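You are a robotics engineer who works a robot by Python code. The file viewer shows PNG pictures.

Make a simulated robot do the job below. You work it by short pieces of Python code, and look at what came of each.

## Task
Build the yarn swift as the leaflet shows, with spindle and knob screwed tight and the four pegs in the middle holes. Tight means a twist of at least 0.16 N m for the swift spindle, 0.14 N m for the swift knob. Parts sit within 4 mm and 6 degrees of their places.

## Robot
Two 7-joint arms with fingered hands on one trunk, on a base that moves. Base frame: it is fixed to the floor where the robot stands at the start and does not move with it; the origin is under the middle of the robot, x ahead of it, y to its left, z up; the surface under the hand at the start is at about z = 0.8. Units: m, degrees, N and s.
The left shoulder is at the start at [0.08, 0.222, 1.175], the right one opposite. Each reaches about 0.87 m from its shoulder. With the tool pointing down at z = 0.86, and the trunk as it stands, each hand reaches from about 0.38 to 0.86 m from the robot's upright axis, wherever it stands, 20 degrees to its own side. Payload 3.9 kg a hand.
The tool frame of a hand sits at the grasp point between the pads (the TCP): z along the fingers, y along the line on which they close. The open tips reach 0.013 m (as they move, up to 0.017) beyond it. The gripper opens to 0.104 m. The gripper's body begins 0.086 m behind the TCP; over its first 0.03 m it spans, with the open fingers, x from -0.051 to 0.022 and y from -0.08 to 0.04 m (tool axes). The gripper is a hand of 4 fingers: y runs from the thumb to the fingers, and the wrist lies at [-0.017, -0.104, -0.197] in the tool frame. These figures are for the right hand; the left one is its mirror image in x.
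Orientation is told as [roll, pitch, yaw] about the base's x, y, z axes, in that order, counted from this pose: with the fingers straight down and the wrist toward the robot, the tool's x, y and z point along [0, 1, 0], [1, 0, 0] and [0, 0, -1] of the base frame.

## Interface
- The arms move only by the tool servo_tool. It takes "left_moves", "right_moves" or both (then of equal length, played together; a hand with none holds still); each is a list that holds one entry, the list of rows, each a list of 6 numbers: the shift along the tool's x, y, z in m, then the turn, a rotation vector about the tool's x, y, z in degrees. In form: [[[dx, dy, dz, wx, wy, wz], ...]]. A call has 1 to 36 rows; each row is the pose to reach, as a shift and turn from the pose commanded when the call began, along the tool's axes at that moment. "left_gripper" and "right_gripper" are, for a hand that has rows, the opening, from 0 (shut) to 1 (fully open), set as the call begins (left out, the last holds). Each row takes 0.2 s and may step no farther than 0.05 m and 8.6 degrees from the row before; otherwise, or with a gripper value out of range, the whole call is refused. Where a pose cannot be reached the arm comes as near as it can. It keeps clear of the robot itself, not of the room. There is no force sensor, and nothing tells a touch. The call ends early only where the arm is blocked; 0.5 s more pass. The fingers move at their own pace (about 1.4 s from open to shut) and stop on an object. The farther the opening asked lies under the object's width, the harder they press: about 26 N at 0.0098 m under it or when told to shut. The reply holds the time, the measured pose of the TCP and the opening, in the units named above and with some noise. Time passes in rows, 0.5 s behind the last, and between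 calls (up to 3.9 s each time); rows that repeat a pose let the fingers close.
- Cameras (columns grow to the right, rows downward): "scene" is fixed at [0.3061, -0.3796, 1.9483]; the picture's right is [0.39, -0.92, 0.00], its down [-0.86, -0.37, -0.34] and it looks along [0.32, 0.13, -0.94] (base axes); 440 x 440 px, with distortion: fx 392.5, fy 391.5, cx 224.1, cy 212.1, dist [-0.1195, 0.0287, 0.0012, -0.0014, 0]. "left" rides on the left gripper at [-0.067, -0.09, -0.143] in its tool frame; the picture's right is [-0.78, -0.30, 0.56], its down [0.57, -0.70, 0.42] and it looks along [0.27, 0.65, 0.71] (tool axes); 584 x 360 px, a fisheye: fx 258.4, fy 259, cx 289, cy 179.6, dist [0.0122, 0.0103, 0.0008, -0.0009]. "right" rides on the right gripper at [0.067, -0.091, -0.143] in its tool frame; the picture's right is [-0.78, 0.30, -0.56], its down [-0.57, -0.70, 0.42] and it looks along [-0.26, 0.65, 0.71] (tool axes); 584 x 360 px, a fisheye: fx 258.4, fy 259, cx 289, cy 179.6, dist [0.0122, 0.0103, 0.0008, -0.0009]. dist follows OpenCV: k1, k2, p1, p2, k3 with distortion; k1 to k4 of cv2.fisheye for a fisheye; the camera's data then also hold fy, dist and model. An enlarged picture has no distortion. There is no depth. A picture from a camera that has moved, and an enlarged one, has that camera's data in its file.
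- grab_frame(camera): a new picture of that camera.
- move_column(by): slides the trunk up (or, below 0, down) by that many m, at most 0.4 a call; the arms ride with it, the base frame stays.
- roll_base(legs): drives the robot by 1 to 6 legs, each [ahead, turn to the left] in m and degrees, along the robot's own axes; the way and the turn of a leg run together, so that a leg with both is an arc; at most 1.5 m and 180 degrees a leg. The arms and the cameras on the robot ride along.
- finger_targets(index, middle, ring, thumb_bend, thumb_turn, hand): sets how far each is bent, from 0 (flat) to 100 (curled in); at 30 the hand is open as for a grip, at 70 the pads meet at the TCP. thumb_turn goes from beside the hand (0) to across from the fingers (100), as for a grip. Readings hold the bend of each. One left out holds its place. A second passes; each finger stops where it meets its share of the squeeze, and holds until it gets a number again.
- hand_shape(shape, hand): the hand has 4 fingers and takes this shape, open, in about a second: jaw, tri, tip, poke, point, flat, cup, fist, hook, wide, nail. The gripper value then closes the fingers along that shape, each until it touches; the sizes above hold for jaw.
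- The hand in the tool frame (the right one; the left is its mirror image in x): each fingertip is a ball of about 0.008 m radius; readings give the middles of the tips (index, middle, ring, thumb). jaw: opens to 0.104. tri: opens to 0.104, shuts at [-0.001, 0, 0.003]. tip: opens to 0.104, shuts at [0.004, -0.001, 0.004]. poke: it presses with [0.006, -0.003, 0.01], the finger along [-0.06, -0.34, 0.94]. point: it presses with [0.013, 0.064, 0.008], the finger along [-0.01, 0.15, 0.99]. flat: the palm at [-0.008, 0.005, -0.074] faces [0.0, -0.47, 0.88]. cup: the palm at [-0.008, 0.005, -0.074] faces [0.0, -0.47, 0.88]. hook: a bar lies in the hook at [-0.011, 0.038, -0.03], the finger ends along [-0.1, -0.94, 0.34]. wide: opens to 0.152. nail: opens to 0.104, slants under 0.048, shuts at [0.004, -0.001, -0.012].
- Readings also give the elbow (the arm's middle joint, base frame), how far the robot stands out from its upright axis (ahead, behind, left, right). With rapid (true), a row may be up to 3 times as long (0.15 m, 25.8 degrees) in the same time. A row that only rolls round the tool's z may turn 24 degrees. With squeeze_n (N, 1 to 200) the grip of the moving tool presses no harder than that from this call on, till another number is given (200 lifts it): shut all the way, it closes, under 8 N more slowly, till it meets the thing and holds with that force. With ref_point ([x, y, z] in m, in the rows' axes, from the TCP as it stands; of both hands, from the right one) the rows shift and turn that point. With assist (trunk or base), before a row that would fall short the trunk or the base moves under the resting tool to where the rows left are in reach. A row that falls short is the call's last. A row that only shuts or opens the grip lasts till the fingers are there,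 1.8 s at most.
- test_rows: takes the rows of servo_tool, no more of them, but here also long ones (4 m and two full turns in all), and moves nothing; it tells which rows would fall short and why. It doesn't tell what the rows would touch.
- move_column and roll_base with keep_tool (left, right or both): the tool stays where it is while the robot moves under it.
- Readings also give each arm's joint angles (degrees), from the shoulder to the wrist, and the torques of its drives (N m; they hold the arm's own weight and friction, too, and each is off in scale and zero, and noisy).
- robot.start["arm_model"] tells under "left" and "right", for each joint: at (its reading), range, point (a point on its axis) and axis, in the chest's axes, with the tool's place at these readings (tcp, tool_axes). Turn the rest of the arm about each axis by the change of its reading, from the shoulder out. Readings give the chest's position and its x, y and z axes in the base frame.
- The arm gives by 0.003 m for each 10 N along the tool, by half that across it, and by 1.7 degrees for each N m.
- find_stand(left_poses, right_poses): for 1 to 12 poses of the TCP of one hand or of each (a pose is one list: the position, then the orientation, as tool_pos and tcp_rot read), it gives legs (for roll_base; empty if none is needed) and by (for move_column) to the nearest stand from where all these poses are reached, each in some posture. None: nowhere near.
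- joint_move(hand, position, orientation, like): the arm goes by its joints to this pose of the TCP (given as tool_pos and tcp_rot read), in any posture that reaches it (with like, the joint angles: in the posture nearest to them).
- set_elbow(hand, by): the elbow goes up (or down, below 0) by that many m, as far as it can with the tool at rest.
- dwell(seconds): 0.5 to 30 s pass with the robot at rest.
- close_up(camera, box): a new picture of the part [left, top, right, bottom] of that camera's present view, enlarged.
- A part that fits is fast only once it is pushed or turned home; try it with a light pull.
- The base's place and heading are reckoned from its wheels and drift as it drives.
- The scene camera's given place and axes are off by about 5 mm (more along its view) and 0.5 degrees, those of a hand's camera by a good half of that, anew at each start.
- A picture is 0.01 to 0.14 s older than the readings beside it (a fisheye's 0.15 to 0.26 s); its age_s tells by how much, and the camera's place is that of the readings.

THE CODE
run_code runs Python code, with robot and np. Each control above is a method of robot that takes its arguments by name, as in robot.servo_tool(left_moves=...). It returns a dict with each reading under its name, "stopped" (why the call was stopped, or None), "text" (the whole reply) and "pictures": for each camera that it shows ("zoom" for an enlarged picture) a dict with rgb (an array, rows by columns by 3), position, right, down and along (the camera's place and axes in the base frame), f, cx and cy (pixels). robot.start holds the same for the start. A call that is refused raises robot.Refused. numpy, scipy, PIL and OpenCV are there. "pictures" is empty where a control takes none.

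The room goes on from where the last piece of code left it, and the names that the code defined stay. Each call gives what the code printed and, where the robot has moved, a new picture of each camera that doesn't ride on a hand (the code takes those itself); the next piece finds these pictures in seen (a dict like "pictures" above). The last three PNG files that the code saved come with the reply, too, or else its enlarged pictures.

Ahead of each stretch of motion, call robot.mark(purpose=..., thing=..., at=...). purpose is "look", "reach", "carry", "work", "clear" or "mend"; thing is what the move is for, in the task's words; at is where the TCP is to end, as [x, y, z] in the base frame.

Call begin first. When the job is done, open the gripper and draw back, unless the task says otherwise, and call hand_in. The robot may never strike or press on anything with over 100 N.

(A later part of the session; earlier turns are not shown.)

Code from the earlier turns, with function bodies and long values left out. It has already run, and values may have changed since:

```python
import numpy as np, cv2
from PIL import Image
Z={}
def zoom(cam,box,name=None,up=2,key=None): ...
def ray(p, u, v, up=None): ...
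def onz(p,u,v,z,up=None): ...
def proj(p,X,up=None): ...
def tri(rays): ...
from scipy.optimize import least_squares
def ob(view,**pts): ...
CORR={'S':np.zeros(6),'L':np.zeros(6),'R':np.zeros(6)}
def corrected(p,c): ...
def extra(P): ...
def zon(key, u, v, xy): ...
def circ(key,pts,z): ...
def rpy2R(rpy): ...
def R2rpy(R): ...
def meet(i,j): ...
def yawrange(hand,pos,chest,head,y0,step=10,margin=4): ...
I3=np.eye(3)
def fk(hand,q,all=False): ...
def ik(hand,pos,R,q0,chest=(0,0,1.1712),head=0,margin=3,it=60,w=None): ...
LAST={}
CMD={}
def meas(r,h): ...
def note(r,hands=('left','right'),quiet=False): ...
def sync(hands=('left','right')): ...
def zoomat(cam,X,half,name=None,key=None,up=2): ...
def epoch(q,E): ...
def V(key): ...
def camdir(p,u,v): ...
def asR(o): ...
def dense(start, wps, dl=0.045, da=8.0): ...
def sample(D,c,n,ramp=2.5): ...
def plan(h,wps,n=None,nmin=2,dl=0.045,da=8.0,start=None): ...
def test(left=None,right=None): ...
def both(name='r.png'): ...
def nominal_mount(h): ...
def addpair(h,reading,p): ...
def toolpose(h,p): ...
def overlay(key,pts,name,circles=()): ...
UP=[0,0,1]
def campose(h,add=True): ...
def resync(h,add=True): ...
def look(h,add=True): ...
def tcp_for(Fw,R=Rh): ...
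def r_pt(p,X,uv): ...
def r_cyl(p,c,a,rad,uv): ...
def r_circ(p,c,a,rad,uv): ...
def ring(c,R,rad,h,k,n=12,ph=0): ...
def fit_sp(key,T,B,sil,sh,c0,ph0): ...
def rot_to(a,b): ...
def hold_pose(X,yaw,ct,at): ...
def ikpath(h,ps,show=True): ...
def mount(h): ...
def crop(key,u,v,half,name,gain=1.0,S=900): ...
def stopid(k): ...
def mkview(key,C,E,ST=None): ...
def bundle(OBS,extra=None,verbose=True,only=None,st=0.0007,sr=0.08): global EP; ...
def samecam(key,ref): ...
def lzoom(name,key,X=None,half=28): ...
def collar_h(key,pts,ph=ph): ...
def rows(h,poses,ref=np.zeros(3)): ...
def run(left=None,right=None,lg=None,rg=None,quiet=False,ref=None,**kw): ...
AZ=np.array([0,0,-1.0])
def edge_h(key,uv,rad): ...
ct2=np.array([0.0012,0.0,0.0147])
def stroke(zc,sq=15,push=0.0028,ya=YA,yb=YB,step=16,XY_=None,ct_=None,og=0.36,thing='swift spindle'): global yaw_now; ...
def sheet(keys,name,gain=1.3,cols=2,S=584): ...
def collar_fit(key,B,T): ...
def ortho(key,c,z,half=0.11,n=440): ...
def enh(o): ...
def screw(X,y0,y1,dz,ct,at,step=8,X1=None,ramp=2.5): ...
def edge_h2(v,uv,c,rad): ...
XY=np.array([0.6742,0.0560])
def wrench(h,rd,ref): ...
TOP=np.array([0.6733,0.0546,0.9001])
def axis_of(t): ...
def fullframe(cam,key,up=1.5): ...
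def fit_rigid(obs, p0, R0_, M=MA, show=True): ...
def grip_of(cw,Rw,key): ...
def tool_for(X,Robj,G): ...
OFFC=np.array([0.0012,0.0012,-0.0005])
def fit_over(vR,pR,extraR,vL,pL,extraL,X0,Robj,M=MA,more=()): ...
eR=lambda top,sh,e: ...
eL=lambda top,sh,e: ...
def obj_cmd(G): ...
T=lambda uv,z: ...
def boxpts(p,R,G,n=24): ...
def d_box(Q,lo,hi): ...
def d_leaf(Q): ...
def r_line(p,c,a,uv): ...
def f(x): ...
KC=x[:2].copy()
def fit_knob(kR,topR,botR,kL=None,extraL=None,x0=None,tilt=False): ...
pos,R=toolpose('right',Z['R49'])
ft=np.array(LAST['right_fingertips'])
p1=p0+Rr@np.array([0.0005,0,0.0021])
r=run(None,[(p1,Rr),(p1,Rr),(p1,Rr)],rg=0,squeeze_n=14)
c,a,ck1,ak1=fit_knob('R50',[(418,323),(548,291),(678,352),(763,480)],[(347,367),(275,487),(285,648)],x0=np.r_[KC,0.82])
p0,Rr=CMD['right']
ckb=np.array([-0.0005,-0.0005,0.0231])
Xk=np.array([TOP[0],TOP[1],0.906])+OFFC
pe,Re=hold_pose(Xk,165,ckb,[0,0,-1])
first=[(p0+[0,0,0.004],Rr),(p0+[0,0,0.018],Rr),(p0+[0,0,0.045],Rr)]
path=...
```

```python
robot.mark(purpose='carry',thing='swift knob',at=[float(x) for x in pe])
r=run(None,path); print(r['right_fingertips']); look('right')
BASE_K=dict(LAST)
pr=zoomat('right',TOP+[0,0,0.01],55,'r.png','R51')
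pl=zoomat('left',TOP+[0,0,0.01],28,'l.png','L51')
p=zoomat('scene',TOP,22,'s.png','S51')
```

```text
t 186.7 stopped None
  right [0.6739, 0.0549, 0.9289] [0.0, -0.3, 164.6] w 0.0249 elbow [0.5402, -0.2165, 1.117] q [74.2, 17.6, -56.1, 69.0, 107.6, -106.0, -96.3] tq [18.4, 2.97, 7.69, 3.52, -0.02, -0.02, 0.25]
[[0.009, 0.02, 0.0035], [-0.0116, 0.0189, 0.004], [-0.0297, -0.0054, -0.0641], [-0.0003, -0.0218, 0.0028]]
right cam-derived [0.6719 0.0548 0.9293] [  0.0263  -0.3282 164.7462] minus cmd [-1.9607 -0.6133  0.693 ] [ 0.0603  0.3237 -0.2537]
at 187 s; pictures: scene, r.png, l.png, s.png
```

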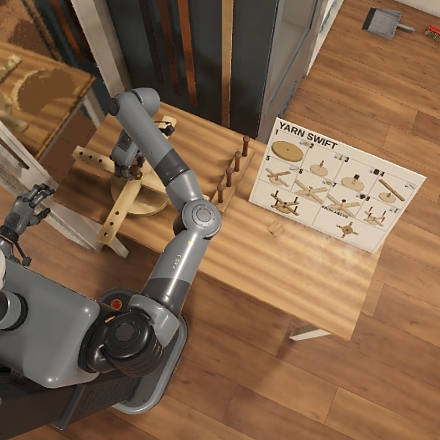

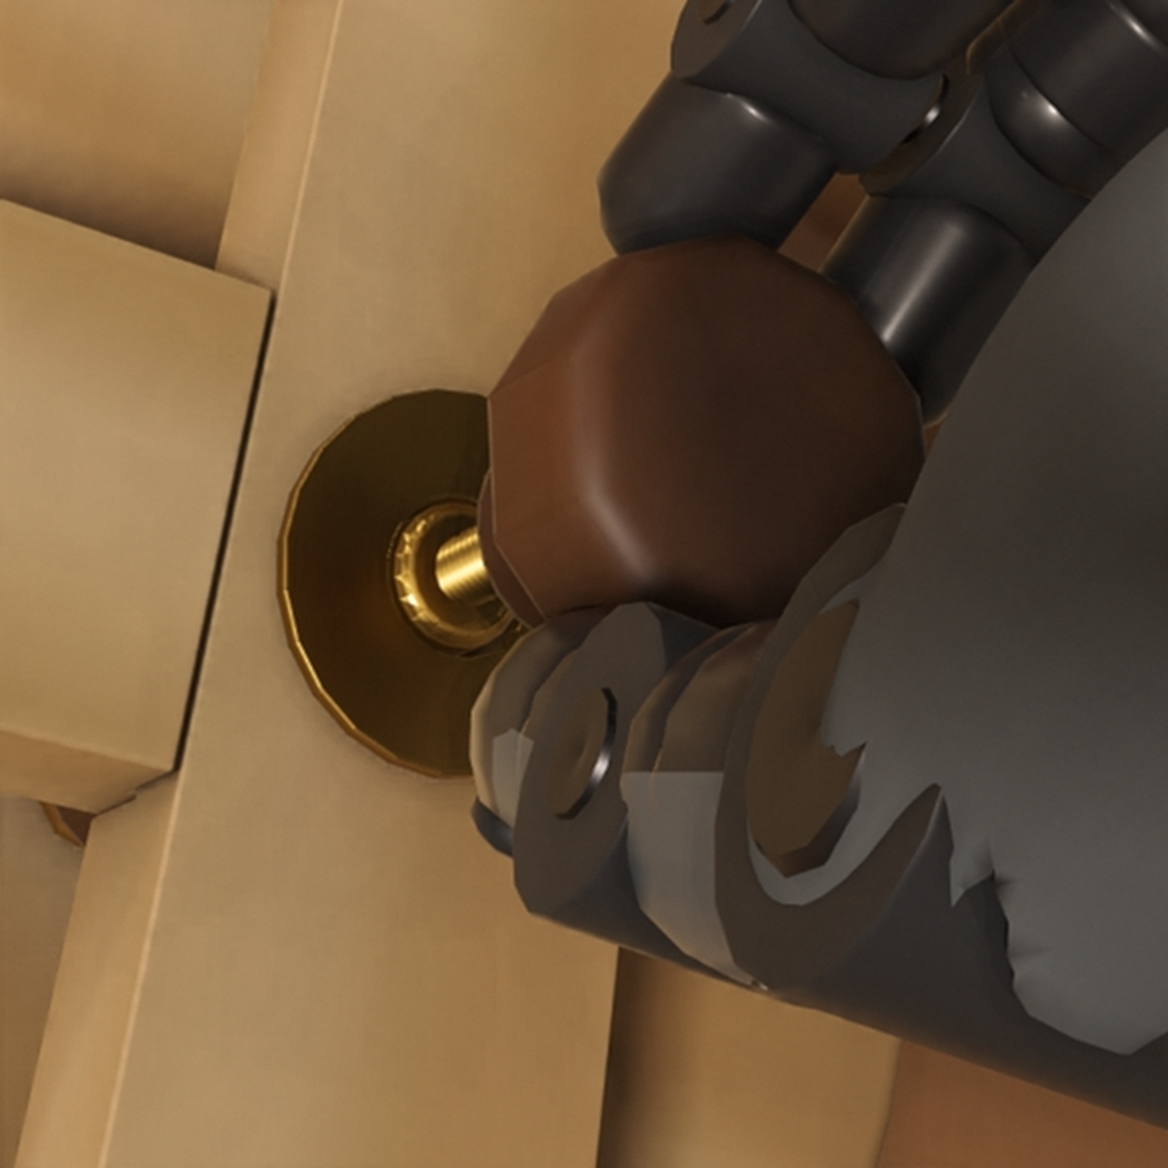

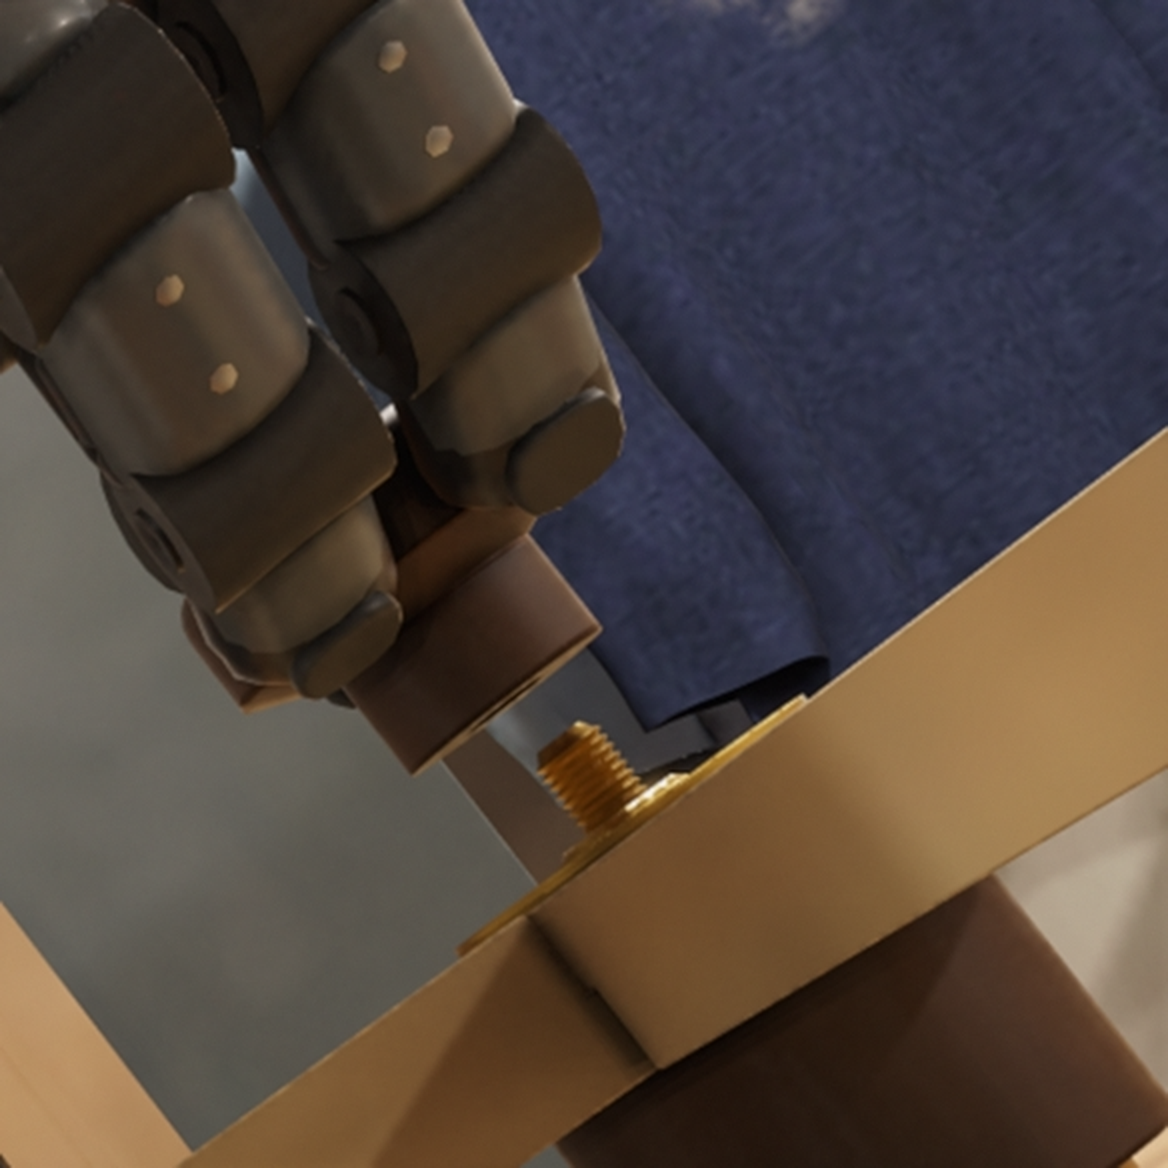

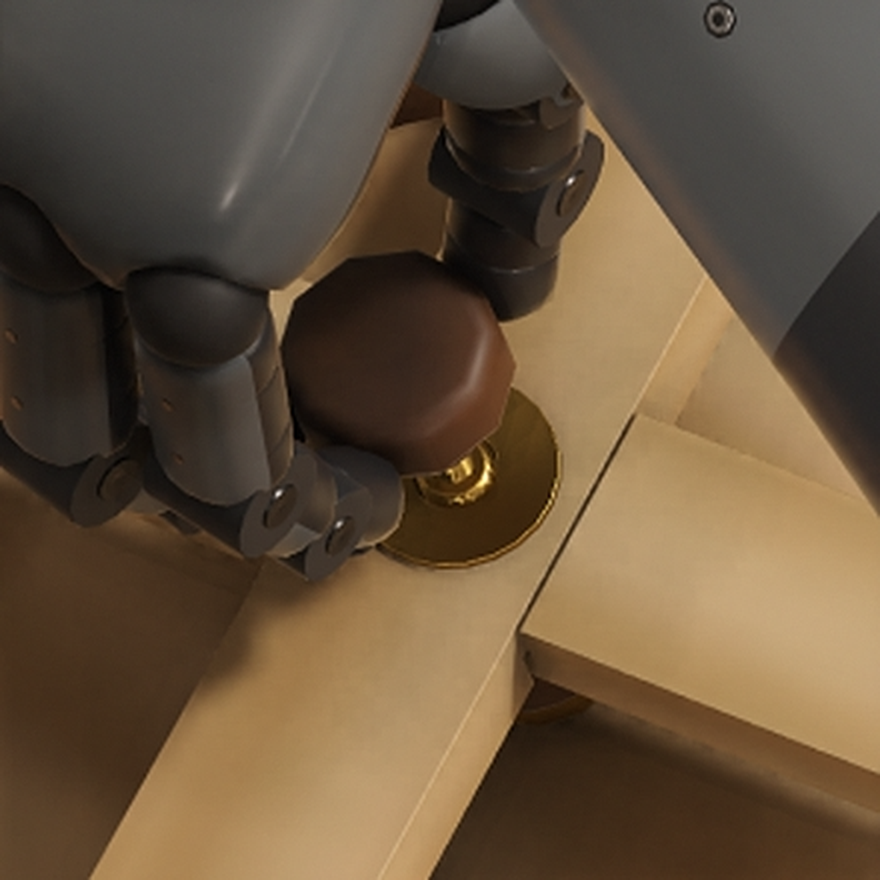

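```python
crop('L51',510,680,190,'c1.png',gain=1.5)
crop('R51',450,540,220,'c2.png',gain=1.5)
crop('S51',420,410,170,'c3.png',gain=1.6)
```

```text
at 187 s; pictures: c1.png, c2.png, c3.png
```

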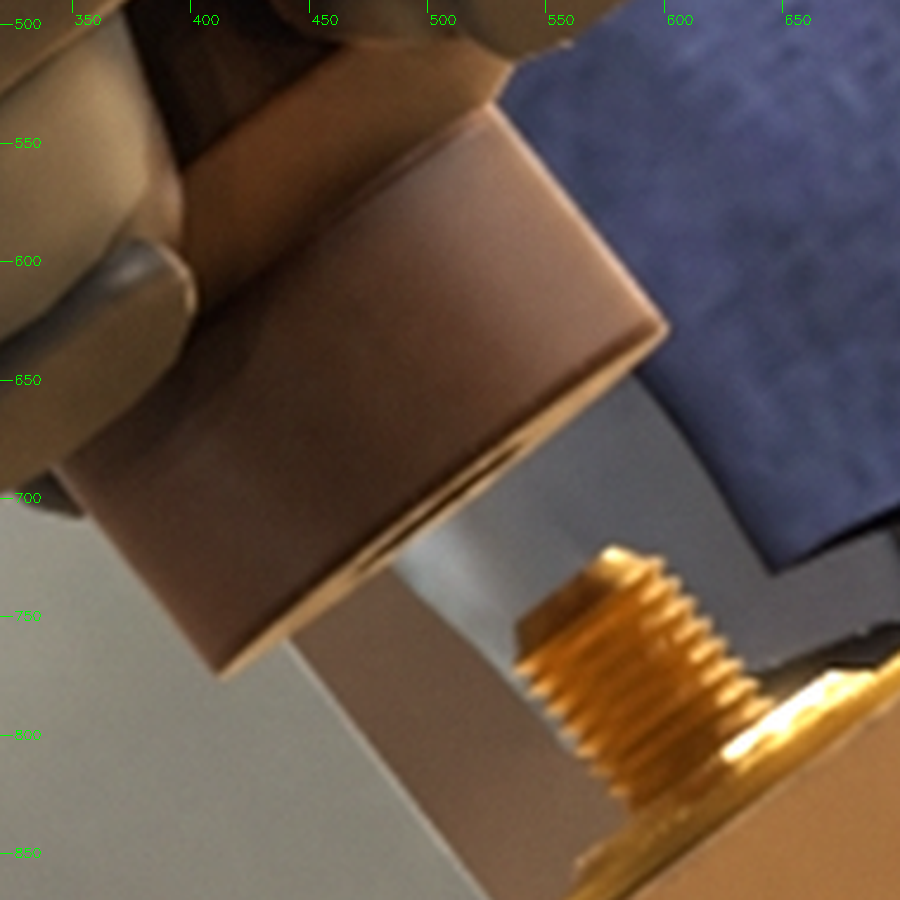

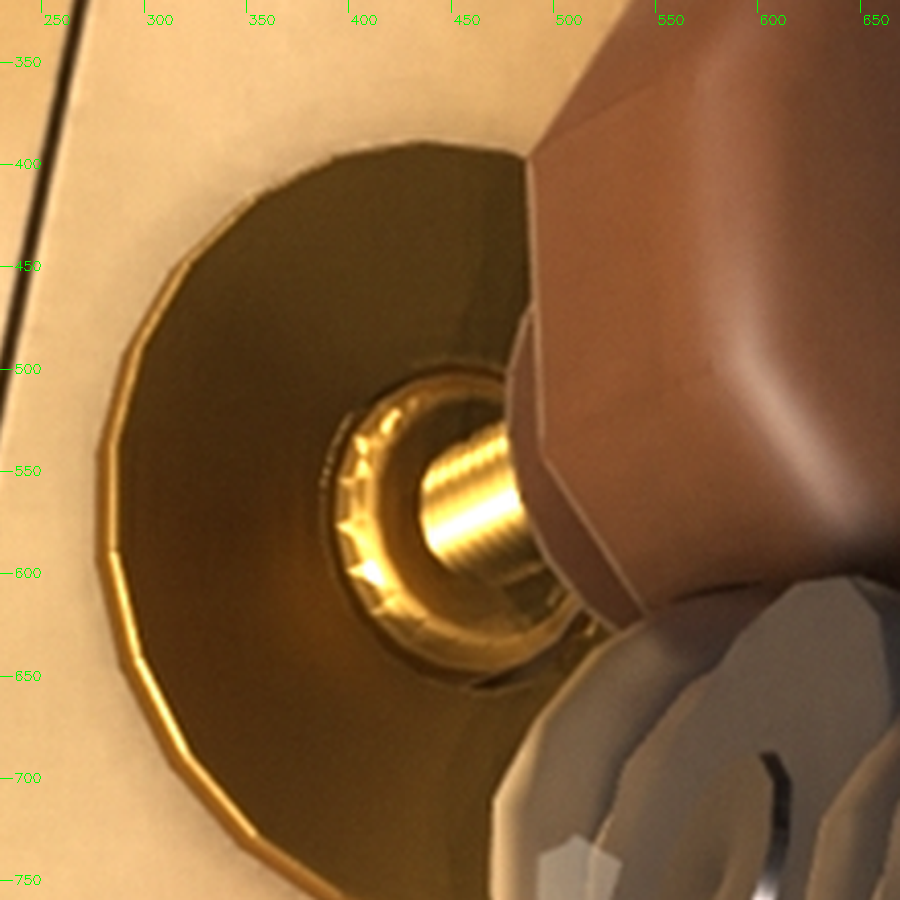

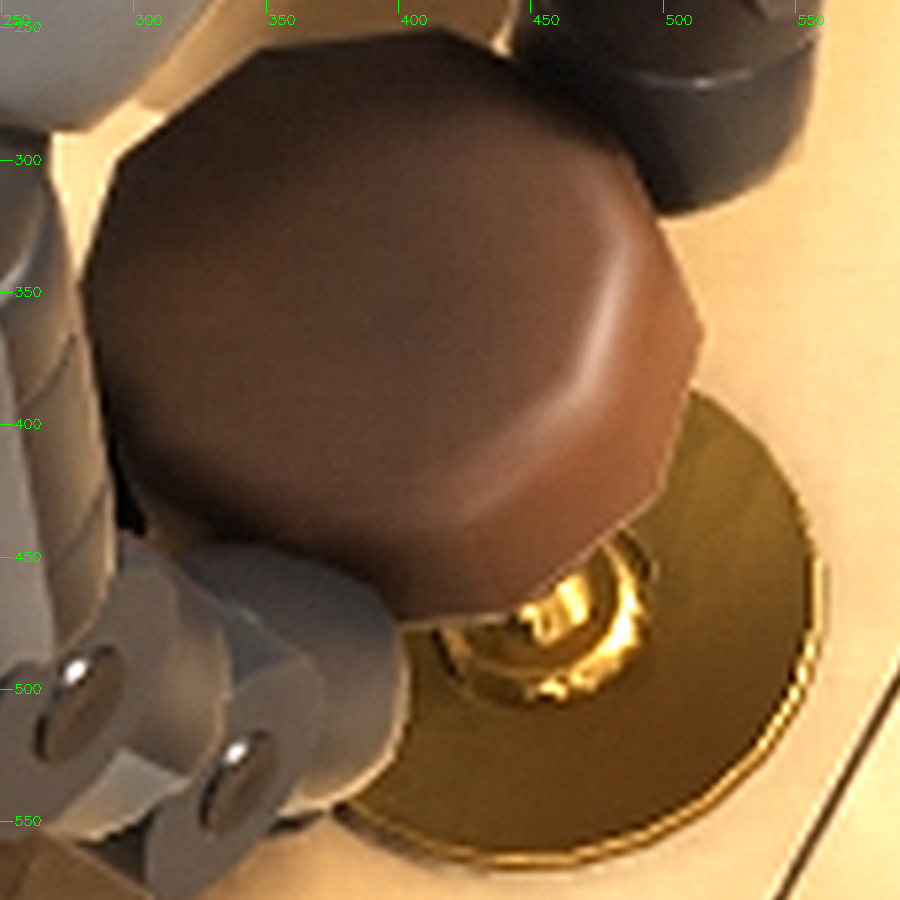

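```python
vR,vL,vS=V('R51'),V('L51'),V('S51')
def f(x):
    b=x[:3]; a=np.r_[x[3:5],1]; a/=np.linalg.norm(a); top=x[5:8]; dl=x[8:11]; ds=np.r_[x[11:13],0]; hb,ht=x[13:15]; o=[]
    for q in [(742,236),(920,400)]: o+=r_circ(vR,b+a*ht,a,0.0168,q)
    for q in [(553,297),(487.7,397.2),(495.5,543.4)]: o+=r_circ(vR,b+a*hb,a,0.0168,q)
    for q in [(489,471.6),(477.9,515.6),(485.2,562),(508.7,609.4)]: o+=r_circ(vR,b,a,0.0089,q)
    for q in [(394.8,564.4),(410.9,520.4),(450,502.8),(408.4,618.2),(454.9,649.5),(494,637.8)]: o+=r_circ(vR,top-[0,0,0.0102],UP,0.006,q)
    for q in [(435.3,569.3),(445,542.4),(450,596)]: o+=r_circ(vR,top-[0,0,0.0093],UP,0.003,q)
    for q in [(412.9,777.2),(602.1,628.5),(344.1,688.5),(529,533.5)]: o+=r_cyl(vL,b+dl,a,0.0089,q)
    e=np.cross(a,b-vL['position']); e/=np.linalg.norm(e); s=1 if proj(vL,b+e*0.01)[0]>proj(vL,b)[0] else -1
    o+=r_pt(vL,b+dl+s*e*0.0089,(602.1,628.5))+r_pt(vL,b+dl-s*e*0.0089,(412.9,777.2))+r_pt(vL,b+dl,(506.7,704.5))
    for q in [(501.6,699.9),(510,709.6)]: o+=r_circ(vL,b+dl,a,0.0089,q)
    o+=r_pt(vL,top+dl,(558,736.8))
    for q in [(280.2,348.4),(294.2,301.2),(347.5,258.1),(415.1,250.6)]: o+=r_circ(vS,b+ds+a*ht,a,0.0168,q)
    for q in [(516.7,366.6),(500.1,427.8),(442.7,470.8)]: o+=r_circ(vS,b+ds+a*hb,a,0.0168,q)
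    for q in [(493.7,470.4),(482.3,496.1),(455.9,505.6),(425.7,496.9)]: o+=r_circ(vS,top+ds-[0,0,0.0102],UP,0.006,q)
    return np.r_[np.array(o)/0.15,dl/0.002,ds[:2]/0.002,(hb-0.015)/0.0005,(ht-0.0242)/0.0005]
s=least_squares(f,np.r_[TOP+[0,0,0.005],0,0,TOP,np.zeros(5),0.015,0.0242],x_scale=0.001,loss='soft_l1'); x=s.x
print(np.round(s.fun,1)); C=np.linalg.inv(s.jac.T@s.jac); Jd=np.zeros((3,len(x))); Jd[:,:3]=I3; Jd[:,5:8]=-I3
print('bore',x[:3],'tilt',np.degrees(x[3:5]),np.degrees(np.sqrt(np.diag(C)[3:5])),'top',x[5:8],'dl',x[8:13]*1000,x[13:],'rel',(x[:3]-x[5:8])*1000,np.sqrt(np.diag(Jd@C@Jd.T))*1000)
pos,R=toolpose('right',Z['R51']); a=np.r_[x[3:5],1]; a/=np.linalg.norm(a); print('in tool',R.T@(x[:3]-pos),R.T@a,pos)
ckb=R.T@(x[:3]-pos); akb=R.T@a; relK=x[:3]-x[5:8]
```

```text
[-1.8  1.5 -0.3 -0.1 -1.  -0.3 -0.  -0.5  0.5  1.1  1.5 -0.1  1.7  1.
 -1.9 -0.3  0.3 -2.1 -0.1 -0.1 -0.   0.3  0.  -0.1 -0.8  0.   0.1  0.3
  0.1  0.2  0.2 -0.2 -0.  -0.3 -0.6  0.  -3.4  0.2  0.6 -1.5 -0.1  1.7
  0.3 -1.8 -0.3 -1.8  0.1  0.5  1.5 -0.3 -0.1  0.4 -0.1 -0.3]
bore [0.6721 0.0548 0.9068] tilt [ 0.789  -0.2626] [0.5498 0.4525] top [0.6722 0.0529 0.9015] dl [ 1.0572  2.9998 -0.6619 -0.1095  0.7797] [0.0149 0.0241] rel [-0.1219  1.9419  5.2493] [0.1983 0.1418 0.1576]
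in tool [-0.     -0.0003  0.0225] [ 0.0013 -0.0088 -1.    ] [0.6719 0.0548 0.9293]
at 187 s; pictures: none, as the robot has not moved
```

```python
p0,Rr=CMD['right']
d=np.array([0.0001,-0.0019,0])
ps=[(p0+d*a+[0,0,z],Rr) for a,z in ((0.7,-0.001),(1,-0.0028),(1,-0.0042),(1,-0.0056),(1,-0.0072),(1,-0.0078),(1,-0.0078))]
robot.mark(purpose='carry',thing='swift knob',at=[float(x) for x in ps[-1][0]])
r=run(None,ps); look('right')
pl=zoomat('left',TOP+[0,0,0.003],28,'l.png','L52')
pr=zoomat('right',TOP+[0,0,0.005],55,'r.png','R52')
```

```text
t 188.1 stopped None
  right [0.6737, 0.0519, 0.92] [0.0, -0.2, 165.1] w 0.0249 elbow [0.5429, -0.2215, 1.128] q [76.0, 18.8, -60.0, 68.6, 110.6, -103.8, -97.9] tq [18.89, 2.9, 7.41, 3.24, 0.05, -0.06, 0.23]
right cam-derived [0.6724 0.0528 0.9213] [  0.0497  -0.2021 165.2535] minus cmd [-1.5549 -0.7817  0.4637] [0.0038 0.2081 0.2536]
at 188 s; pictures: scene, l.png, r.png
```

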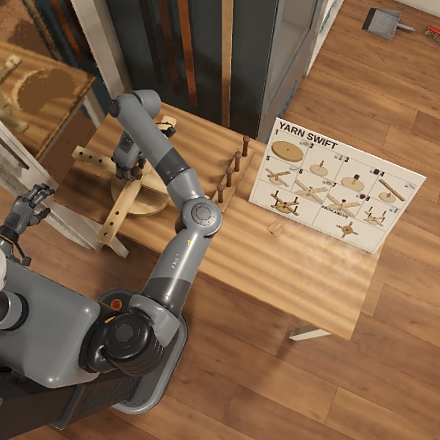

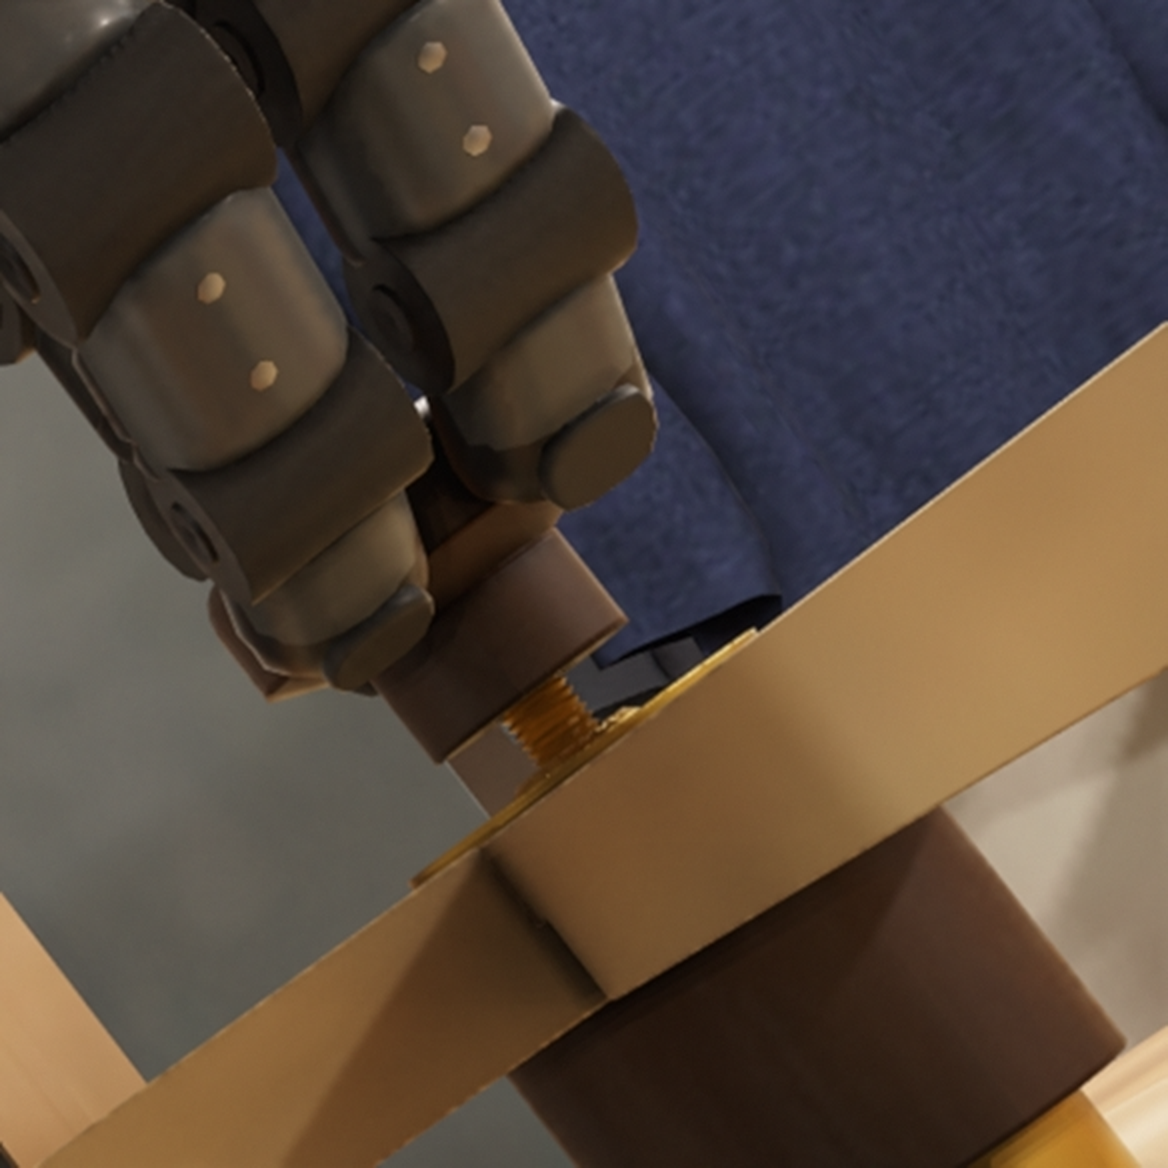

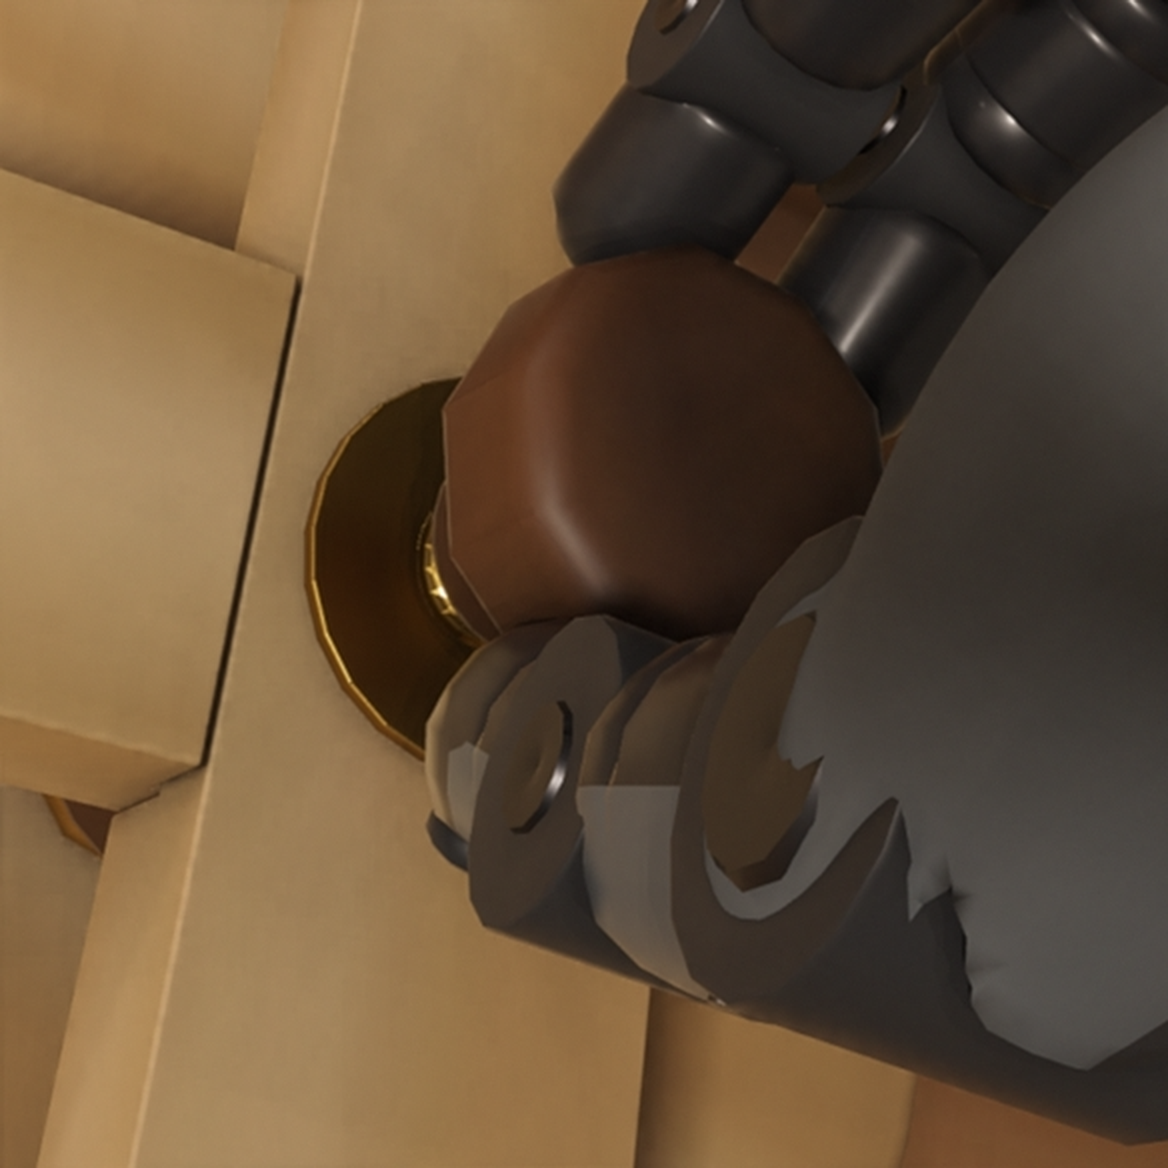

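```python
p=robot.grab_frame(camera='left')['pictures']['left']; p=corrected(dict(p),CORR['L']); u,v=proj(p,TOP+[0,0,0.002],1); print(u,v)
LBOX=[round(u-22),round(v-22),round(u+22),round(v+22)]
def lfix(key,name='l.png'): return zoom('left',LBOX,name,key=key)
lfix('L52b','l0.png')
p0,Rr=CMD['right']
ps=[(p0+[0,0,z],Rr) for z in (-0.0012,-0.0026,-0.0036,-0.0036)]
robot.mark(purpose='carry',thing='swift knob',at=[float(x) for x in ps[-1][0]])
r=run(None,ps); look('right')
lfix('L53')
```

```text
426.1905185272424 78.05379774751286
t 189.0 stopped None
  right [0.6734, 0.0524, 0.9188] [0.0, -0.1, 165.1] w 0.0255 elbow [0.5419, -0.2183, 1.127] q [75.8, 18.7, -60.0, 68.6, 110.3, -103.6, -98.1] tq [17.14, 2.83, 6.21, 3.03, -0.02, 0.01, 0.16]
right cam-derived [0.672  0.0528 0.9197] [ -0.0732  -0.1073 165.2355] minus cmd [-2.0202 -0.7228  2.4564] [0.0983 0.0849 0.2354]
at 189 s; pictures: scene, l0.png, l.png
```

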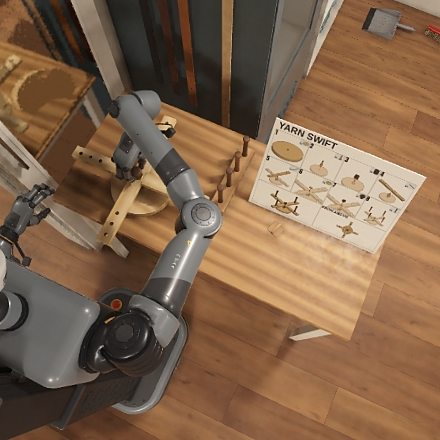

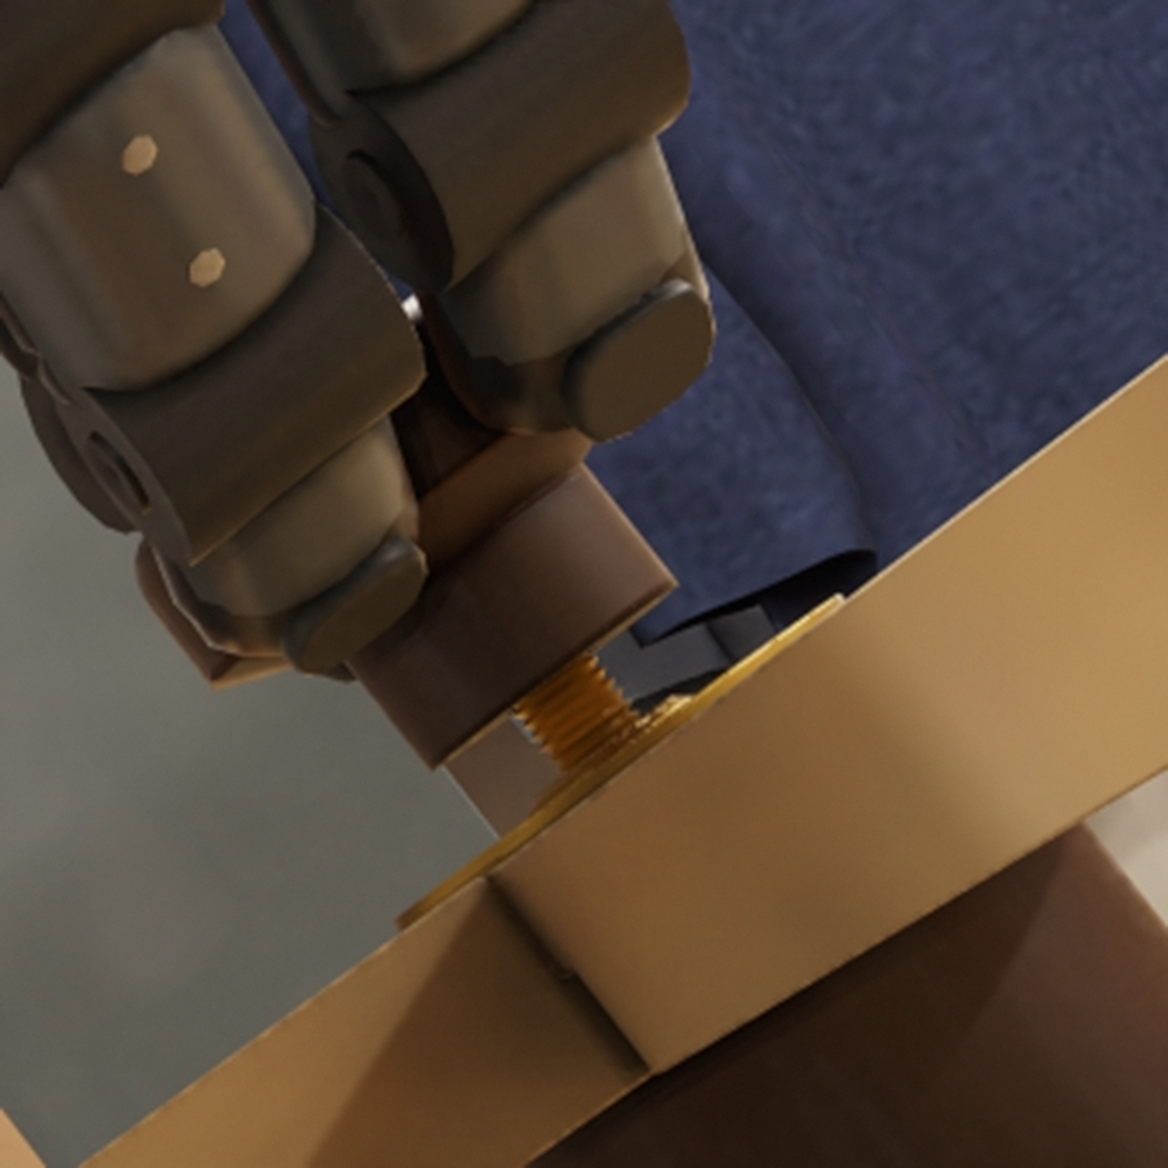

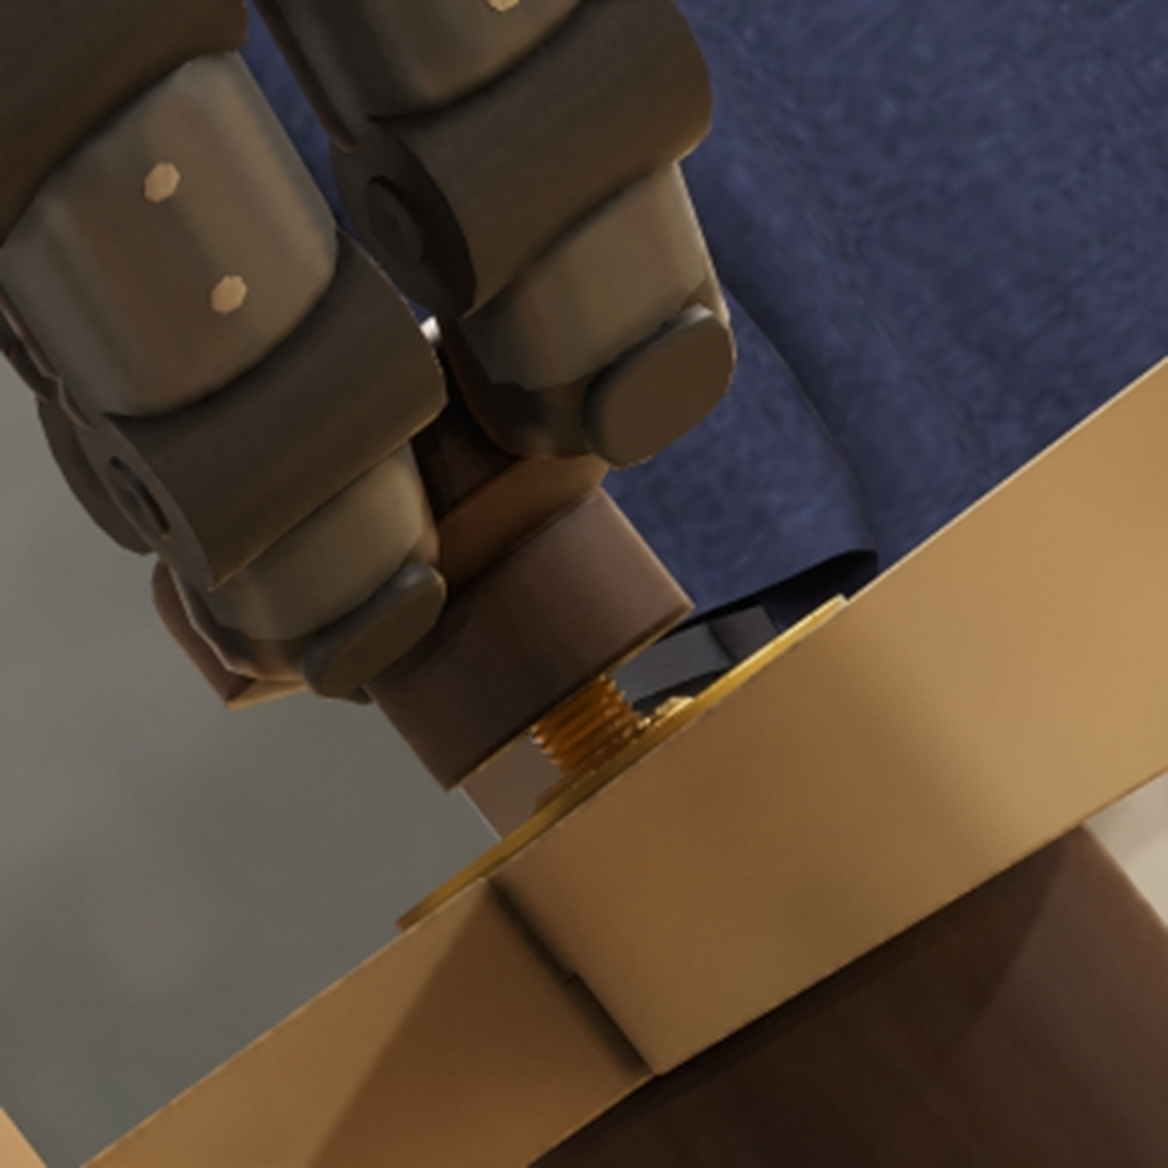

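```python
p0,Rr=CMD['right']; Xb=p0+Rr@ckb; print(Xb,AZ,XY,ct2)
ps=screw(Xb,165,-13,-0.0006,ckb,AZ,step=13,X1=Xb+[-0.0004,0.0003,0])
t=test(None,ps)
robot.mark(purpose='work',thing='swift knob',at=[float(x) for x in ps[-1][0]])
r=run(None,ps,ref=ckb); yaw_now=-13; print(r['right_fingertips']); look('right')
lfix('L54')
pr=zoomat('right',TOP+[0,0,0.005],55,'r.png','R54')
```

```text
[0.6742 0.0535 0.8947] [ 0.  0. -1.] [0.6742 0.056 ] [0.0012 0.     0.0147]
TEST every row is in reach
right fingertips at the last pose, as now bent (base frame): [[0.694, 0.057, 0.914], [0.69, 0.038, 0.914], [0.662, 0.025, 0.981], [0.652, 0.058, 0.914]]
t 192.7 stopped None
  right [0.6739, 0.0529, 0.9189] [0.2, -0.2, -12.7] w 0.0249 elbow [0.501, -0.2778, 1.0361] q [55.9, 24.6, -67.7, 112.8, 24.2, -105.7, 96.1] tq [12.89, 0.62, 5.82, 3.79, -0.51, -0.42, 0.12]
[[0.0085, 0.0196, 0.0039], [-0.0116, 0.0191, 0.0036], [-0.0297, -0.0054, -0.0641], [-0.0003, -0.0218, 0.0028]]
right cam-derived [0.6739 0.0535 0.9193] [  0.3293  -0.2306 -12.5785] minus cmd [-0.2437 -0.3162  2.6847] [ 0.2701 -0.2977  0.4222]
at 193 s; pictures: scene, l.png, r.png
```

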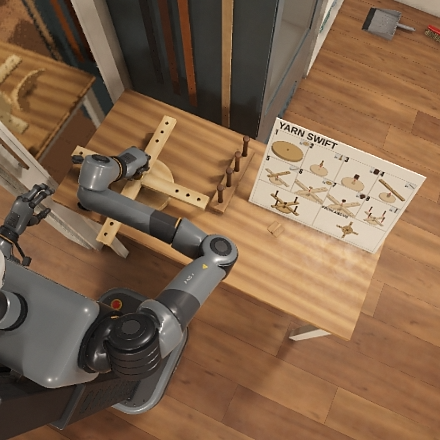

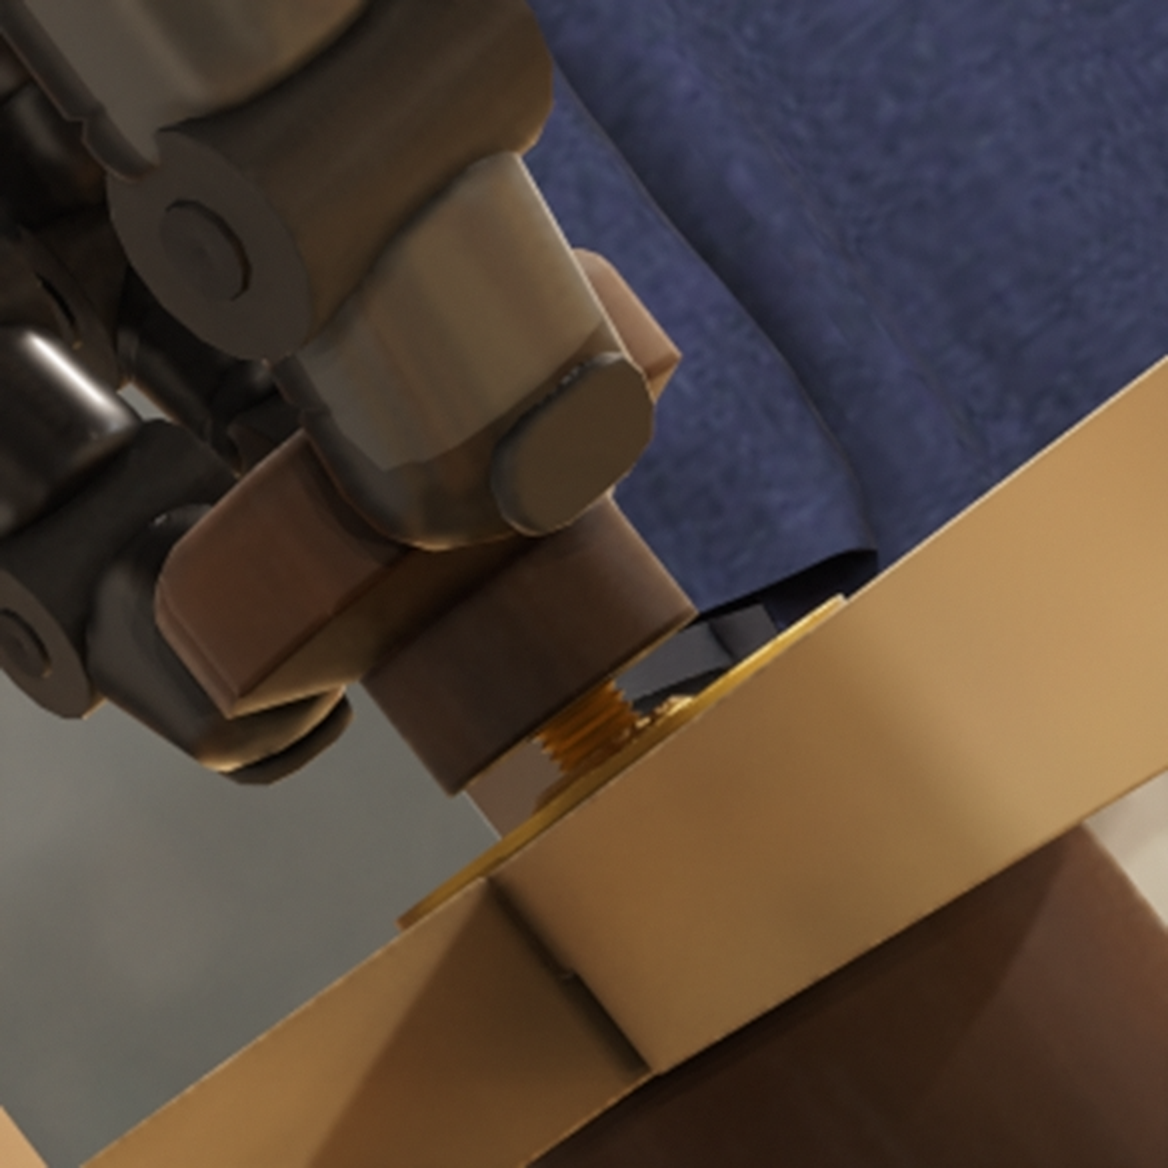

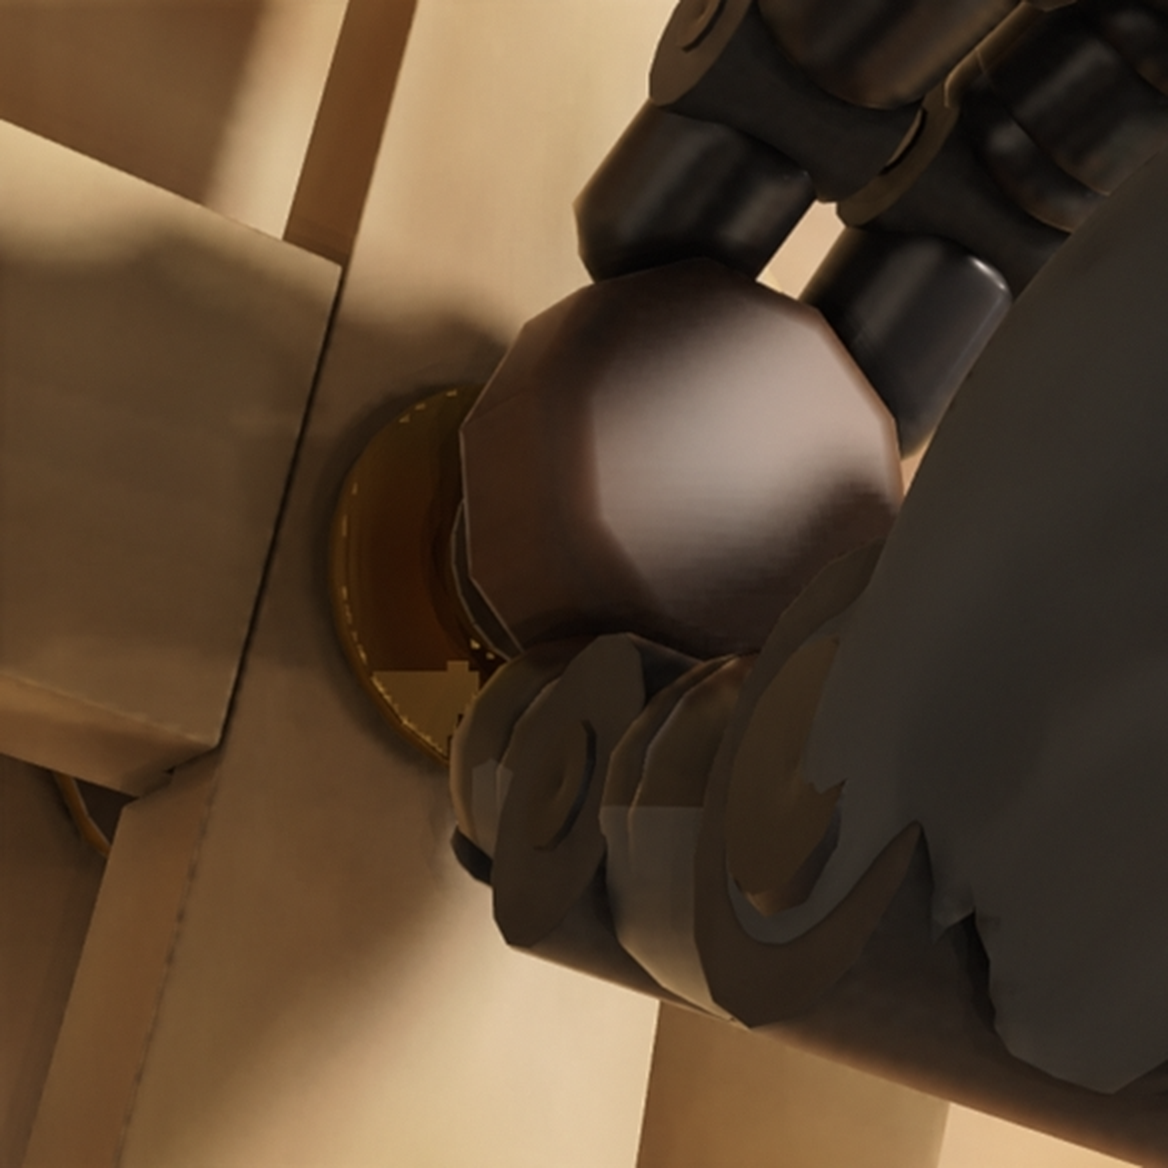

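```python
ctk=np.array([-0.0003,0.0,0.0225]); XYk=Xb[:2]+[-0.0003,0.0003]
print(zon('L54',575,704.5,TOP+[0,0.002,0]),zon('L54',604,752,TOP+[0,0.002,0]))
def gapsheet(keys,name='g.png'):
    ims=[]
    for k in keys:
        p=Z[k]; im=Image.fromarray(np.clip(p['rgb']*1.4,0,255).astype(np.uint8)).resize((1168,1168),Image.LANCZOS).crop((400,540,800,900))
        a=np.array(im).copy()
        cv2.putText(a,k,(5,20),0,0.6,(0,255,0),2)
        for i in range(0,10):
            n=np.array([0.6,0.8])*6.7*i
            for c in ((453,796),(697,613)):
                q=np.array(c)+n-[400,540]; cv2.circle(a,(int(round(q[0]*8)),int(round(q[1]*8))),8,(0,255,0),-1,cv2.LINE_AA,3)
        ims.append(a)
    while len(ims)%2: ims.append(np.zeros_like(ims[0]))
    g=np.vstack([np.hstack(ims[i:i+2]) for i in range(0,len(ims),2)])
    Image.fromarray(g).resize((g.shape[1]*3//2,g.shape[0]*3//2),Image.LANCZOS).save(name)
zk=0.8963; KS=[dict(LAST)]; keys=['L54']
for i in range(3):
    r=stroke(zk,sq=15,push=0.0024,ya=165,yb=-13,step=15,XY_=XYk,ct_=ctk,og=0.42,thing='swift knob')
    if r is None: break
    zk-=0.0005; KS.append(dict(LAST)); look('right'); k='L%d'%(55+i); lfix(k,None); keys.append(k)
gapsheet(keys)
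```

```text
(np.float64(0.896), np.float64(0.0005)) (np.float64(0.892), np.float64(0.0002))
t 201.0 stopped None
  right [0.6744, 0.0541, 0.9181] [0.3, 0.2, -12.9] w 0.0265 elbow [0.5052, -0.2775, 1.0461] q [58.0, 25.8, -69.3, 113.0, 26.7, -104.7, 98.3] tq [13.64, 0.47, 7.43, 4.21, -0.92, -0.58, 0.15]
[[0.0088, 0.0201, 0.0034], [-0.0109, 0.0194, 0.0035], [-0.0296, -0.0042, -0.0639], [-0.0003, -0.0209, 0.0019]]
right cam-derived [0.6736 0.0524 0.9179] [  0.315    0.1133 -12.928 ] minus cmd [-0.4127 -1.7332  1.4541] [0.3324 0.0398 0.0717]
t 209.1 stopped None
  right [0.6743, 0.054, 0.9166] [0.3, -0.1, -12.9] w 0.0258 elbow [0.5118, -0.2807, 1.0614] q [60.2, 27.1, -71.2, 113.3, 28.8, -103.5, 100.4] tq [13.5, 1.36, 6.24, 2.98, -0.7, -0.75, 0.11]
[[0.0089, 0.0191, 0.0043], [-0.0107, 0.019, 0.0035], [-0.0306, -0.0044, -0.0637], [0.0013, -0.0223, 0.0019]]
right cam-derived [0.6739 0.0532 0.9176] [  0.1925   0.0255 -12.8904] minus cmd [-0.111  -0.9326  1.7352] [ 0.1933 -0.0182  0.1095]
t 217.8 stopped None
  right [0.6736, 0.0542, 0.9181] [0.5, 0.0, -12.5] w 0.024 elbow [0.5157, -0.2855, 1.0716] q [62.4, 28.3, -72.7, 114.0, 30.8, -102.4, 102.0] tq [13.09, 1.45, 6.22, 2.98, -0.64, -0.6, 0.09]
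[[0.0089, 0.0187, 0.0029], [-0.0108, 0.0186, 0.0042], [-0.0296, -0.0044, -0.0643], [0.0004, -0.0222, 0.0034]]
right cam-derived [0.6729 0.0526 0.9183] [  0.2595   0.0081 -12.4444] minus cmd [-1.0717 -1.5012  2.8852] [ 0.2549 -0.0493  0.5556]
at 218 s; pictures: scene, g.png
```

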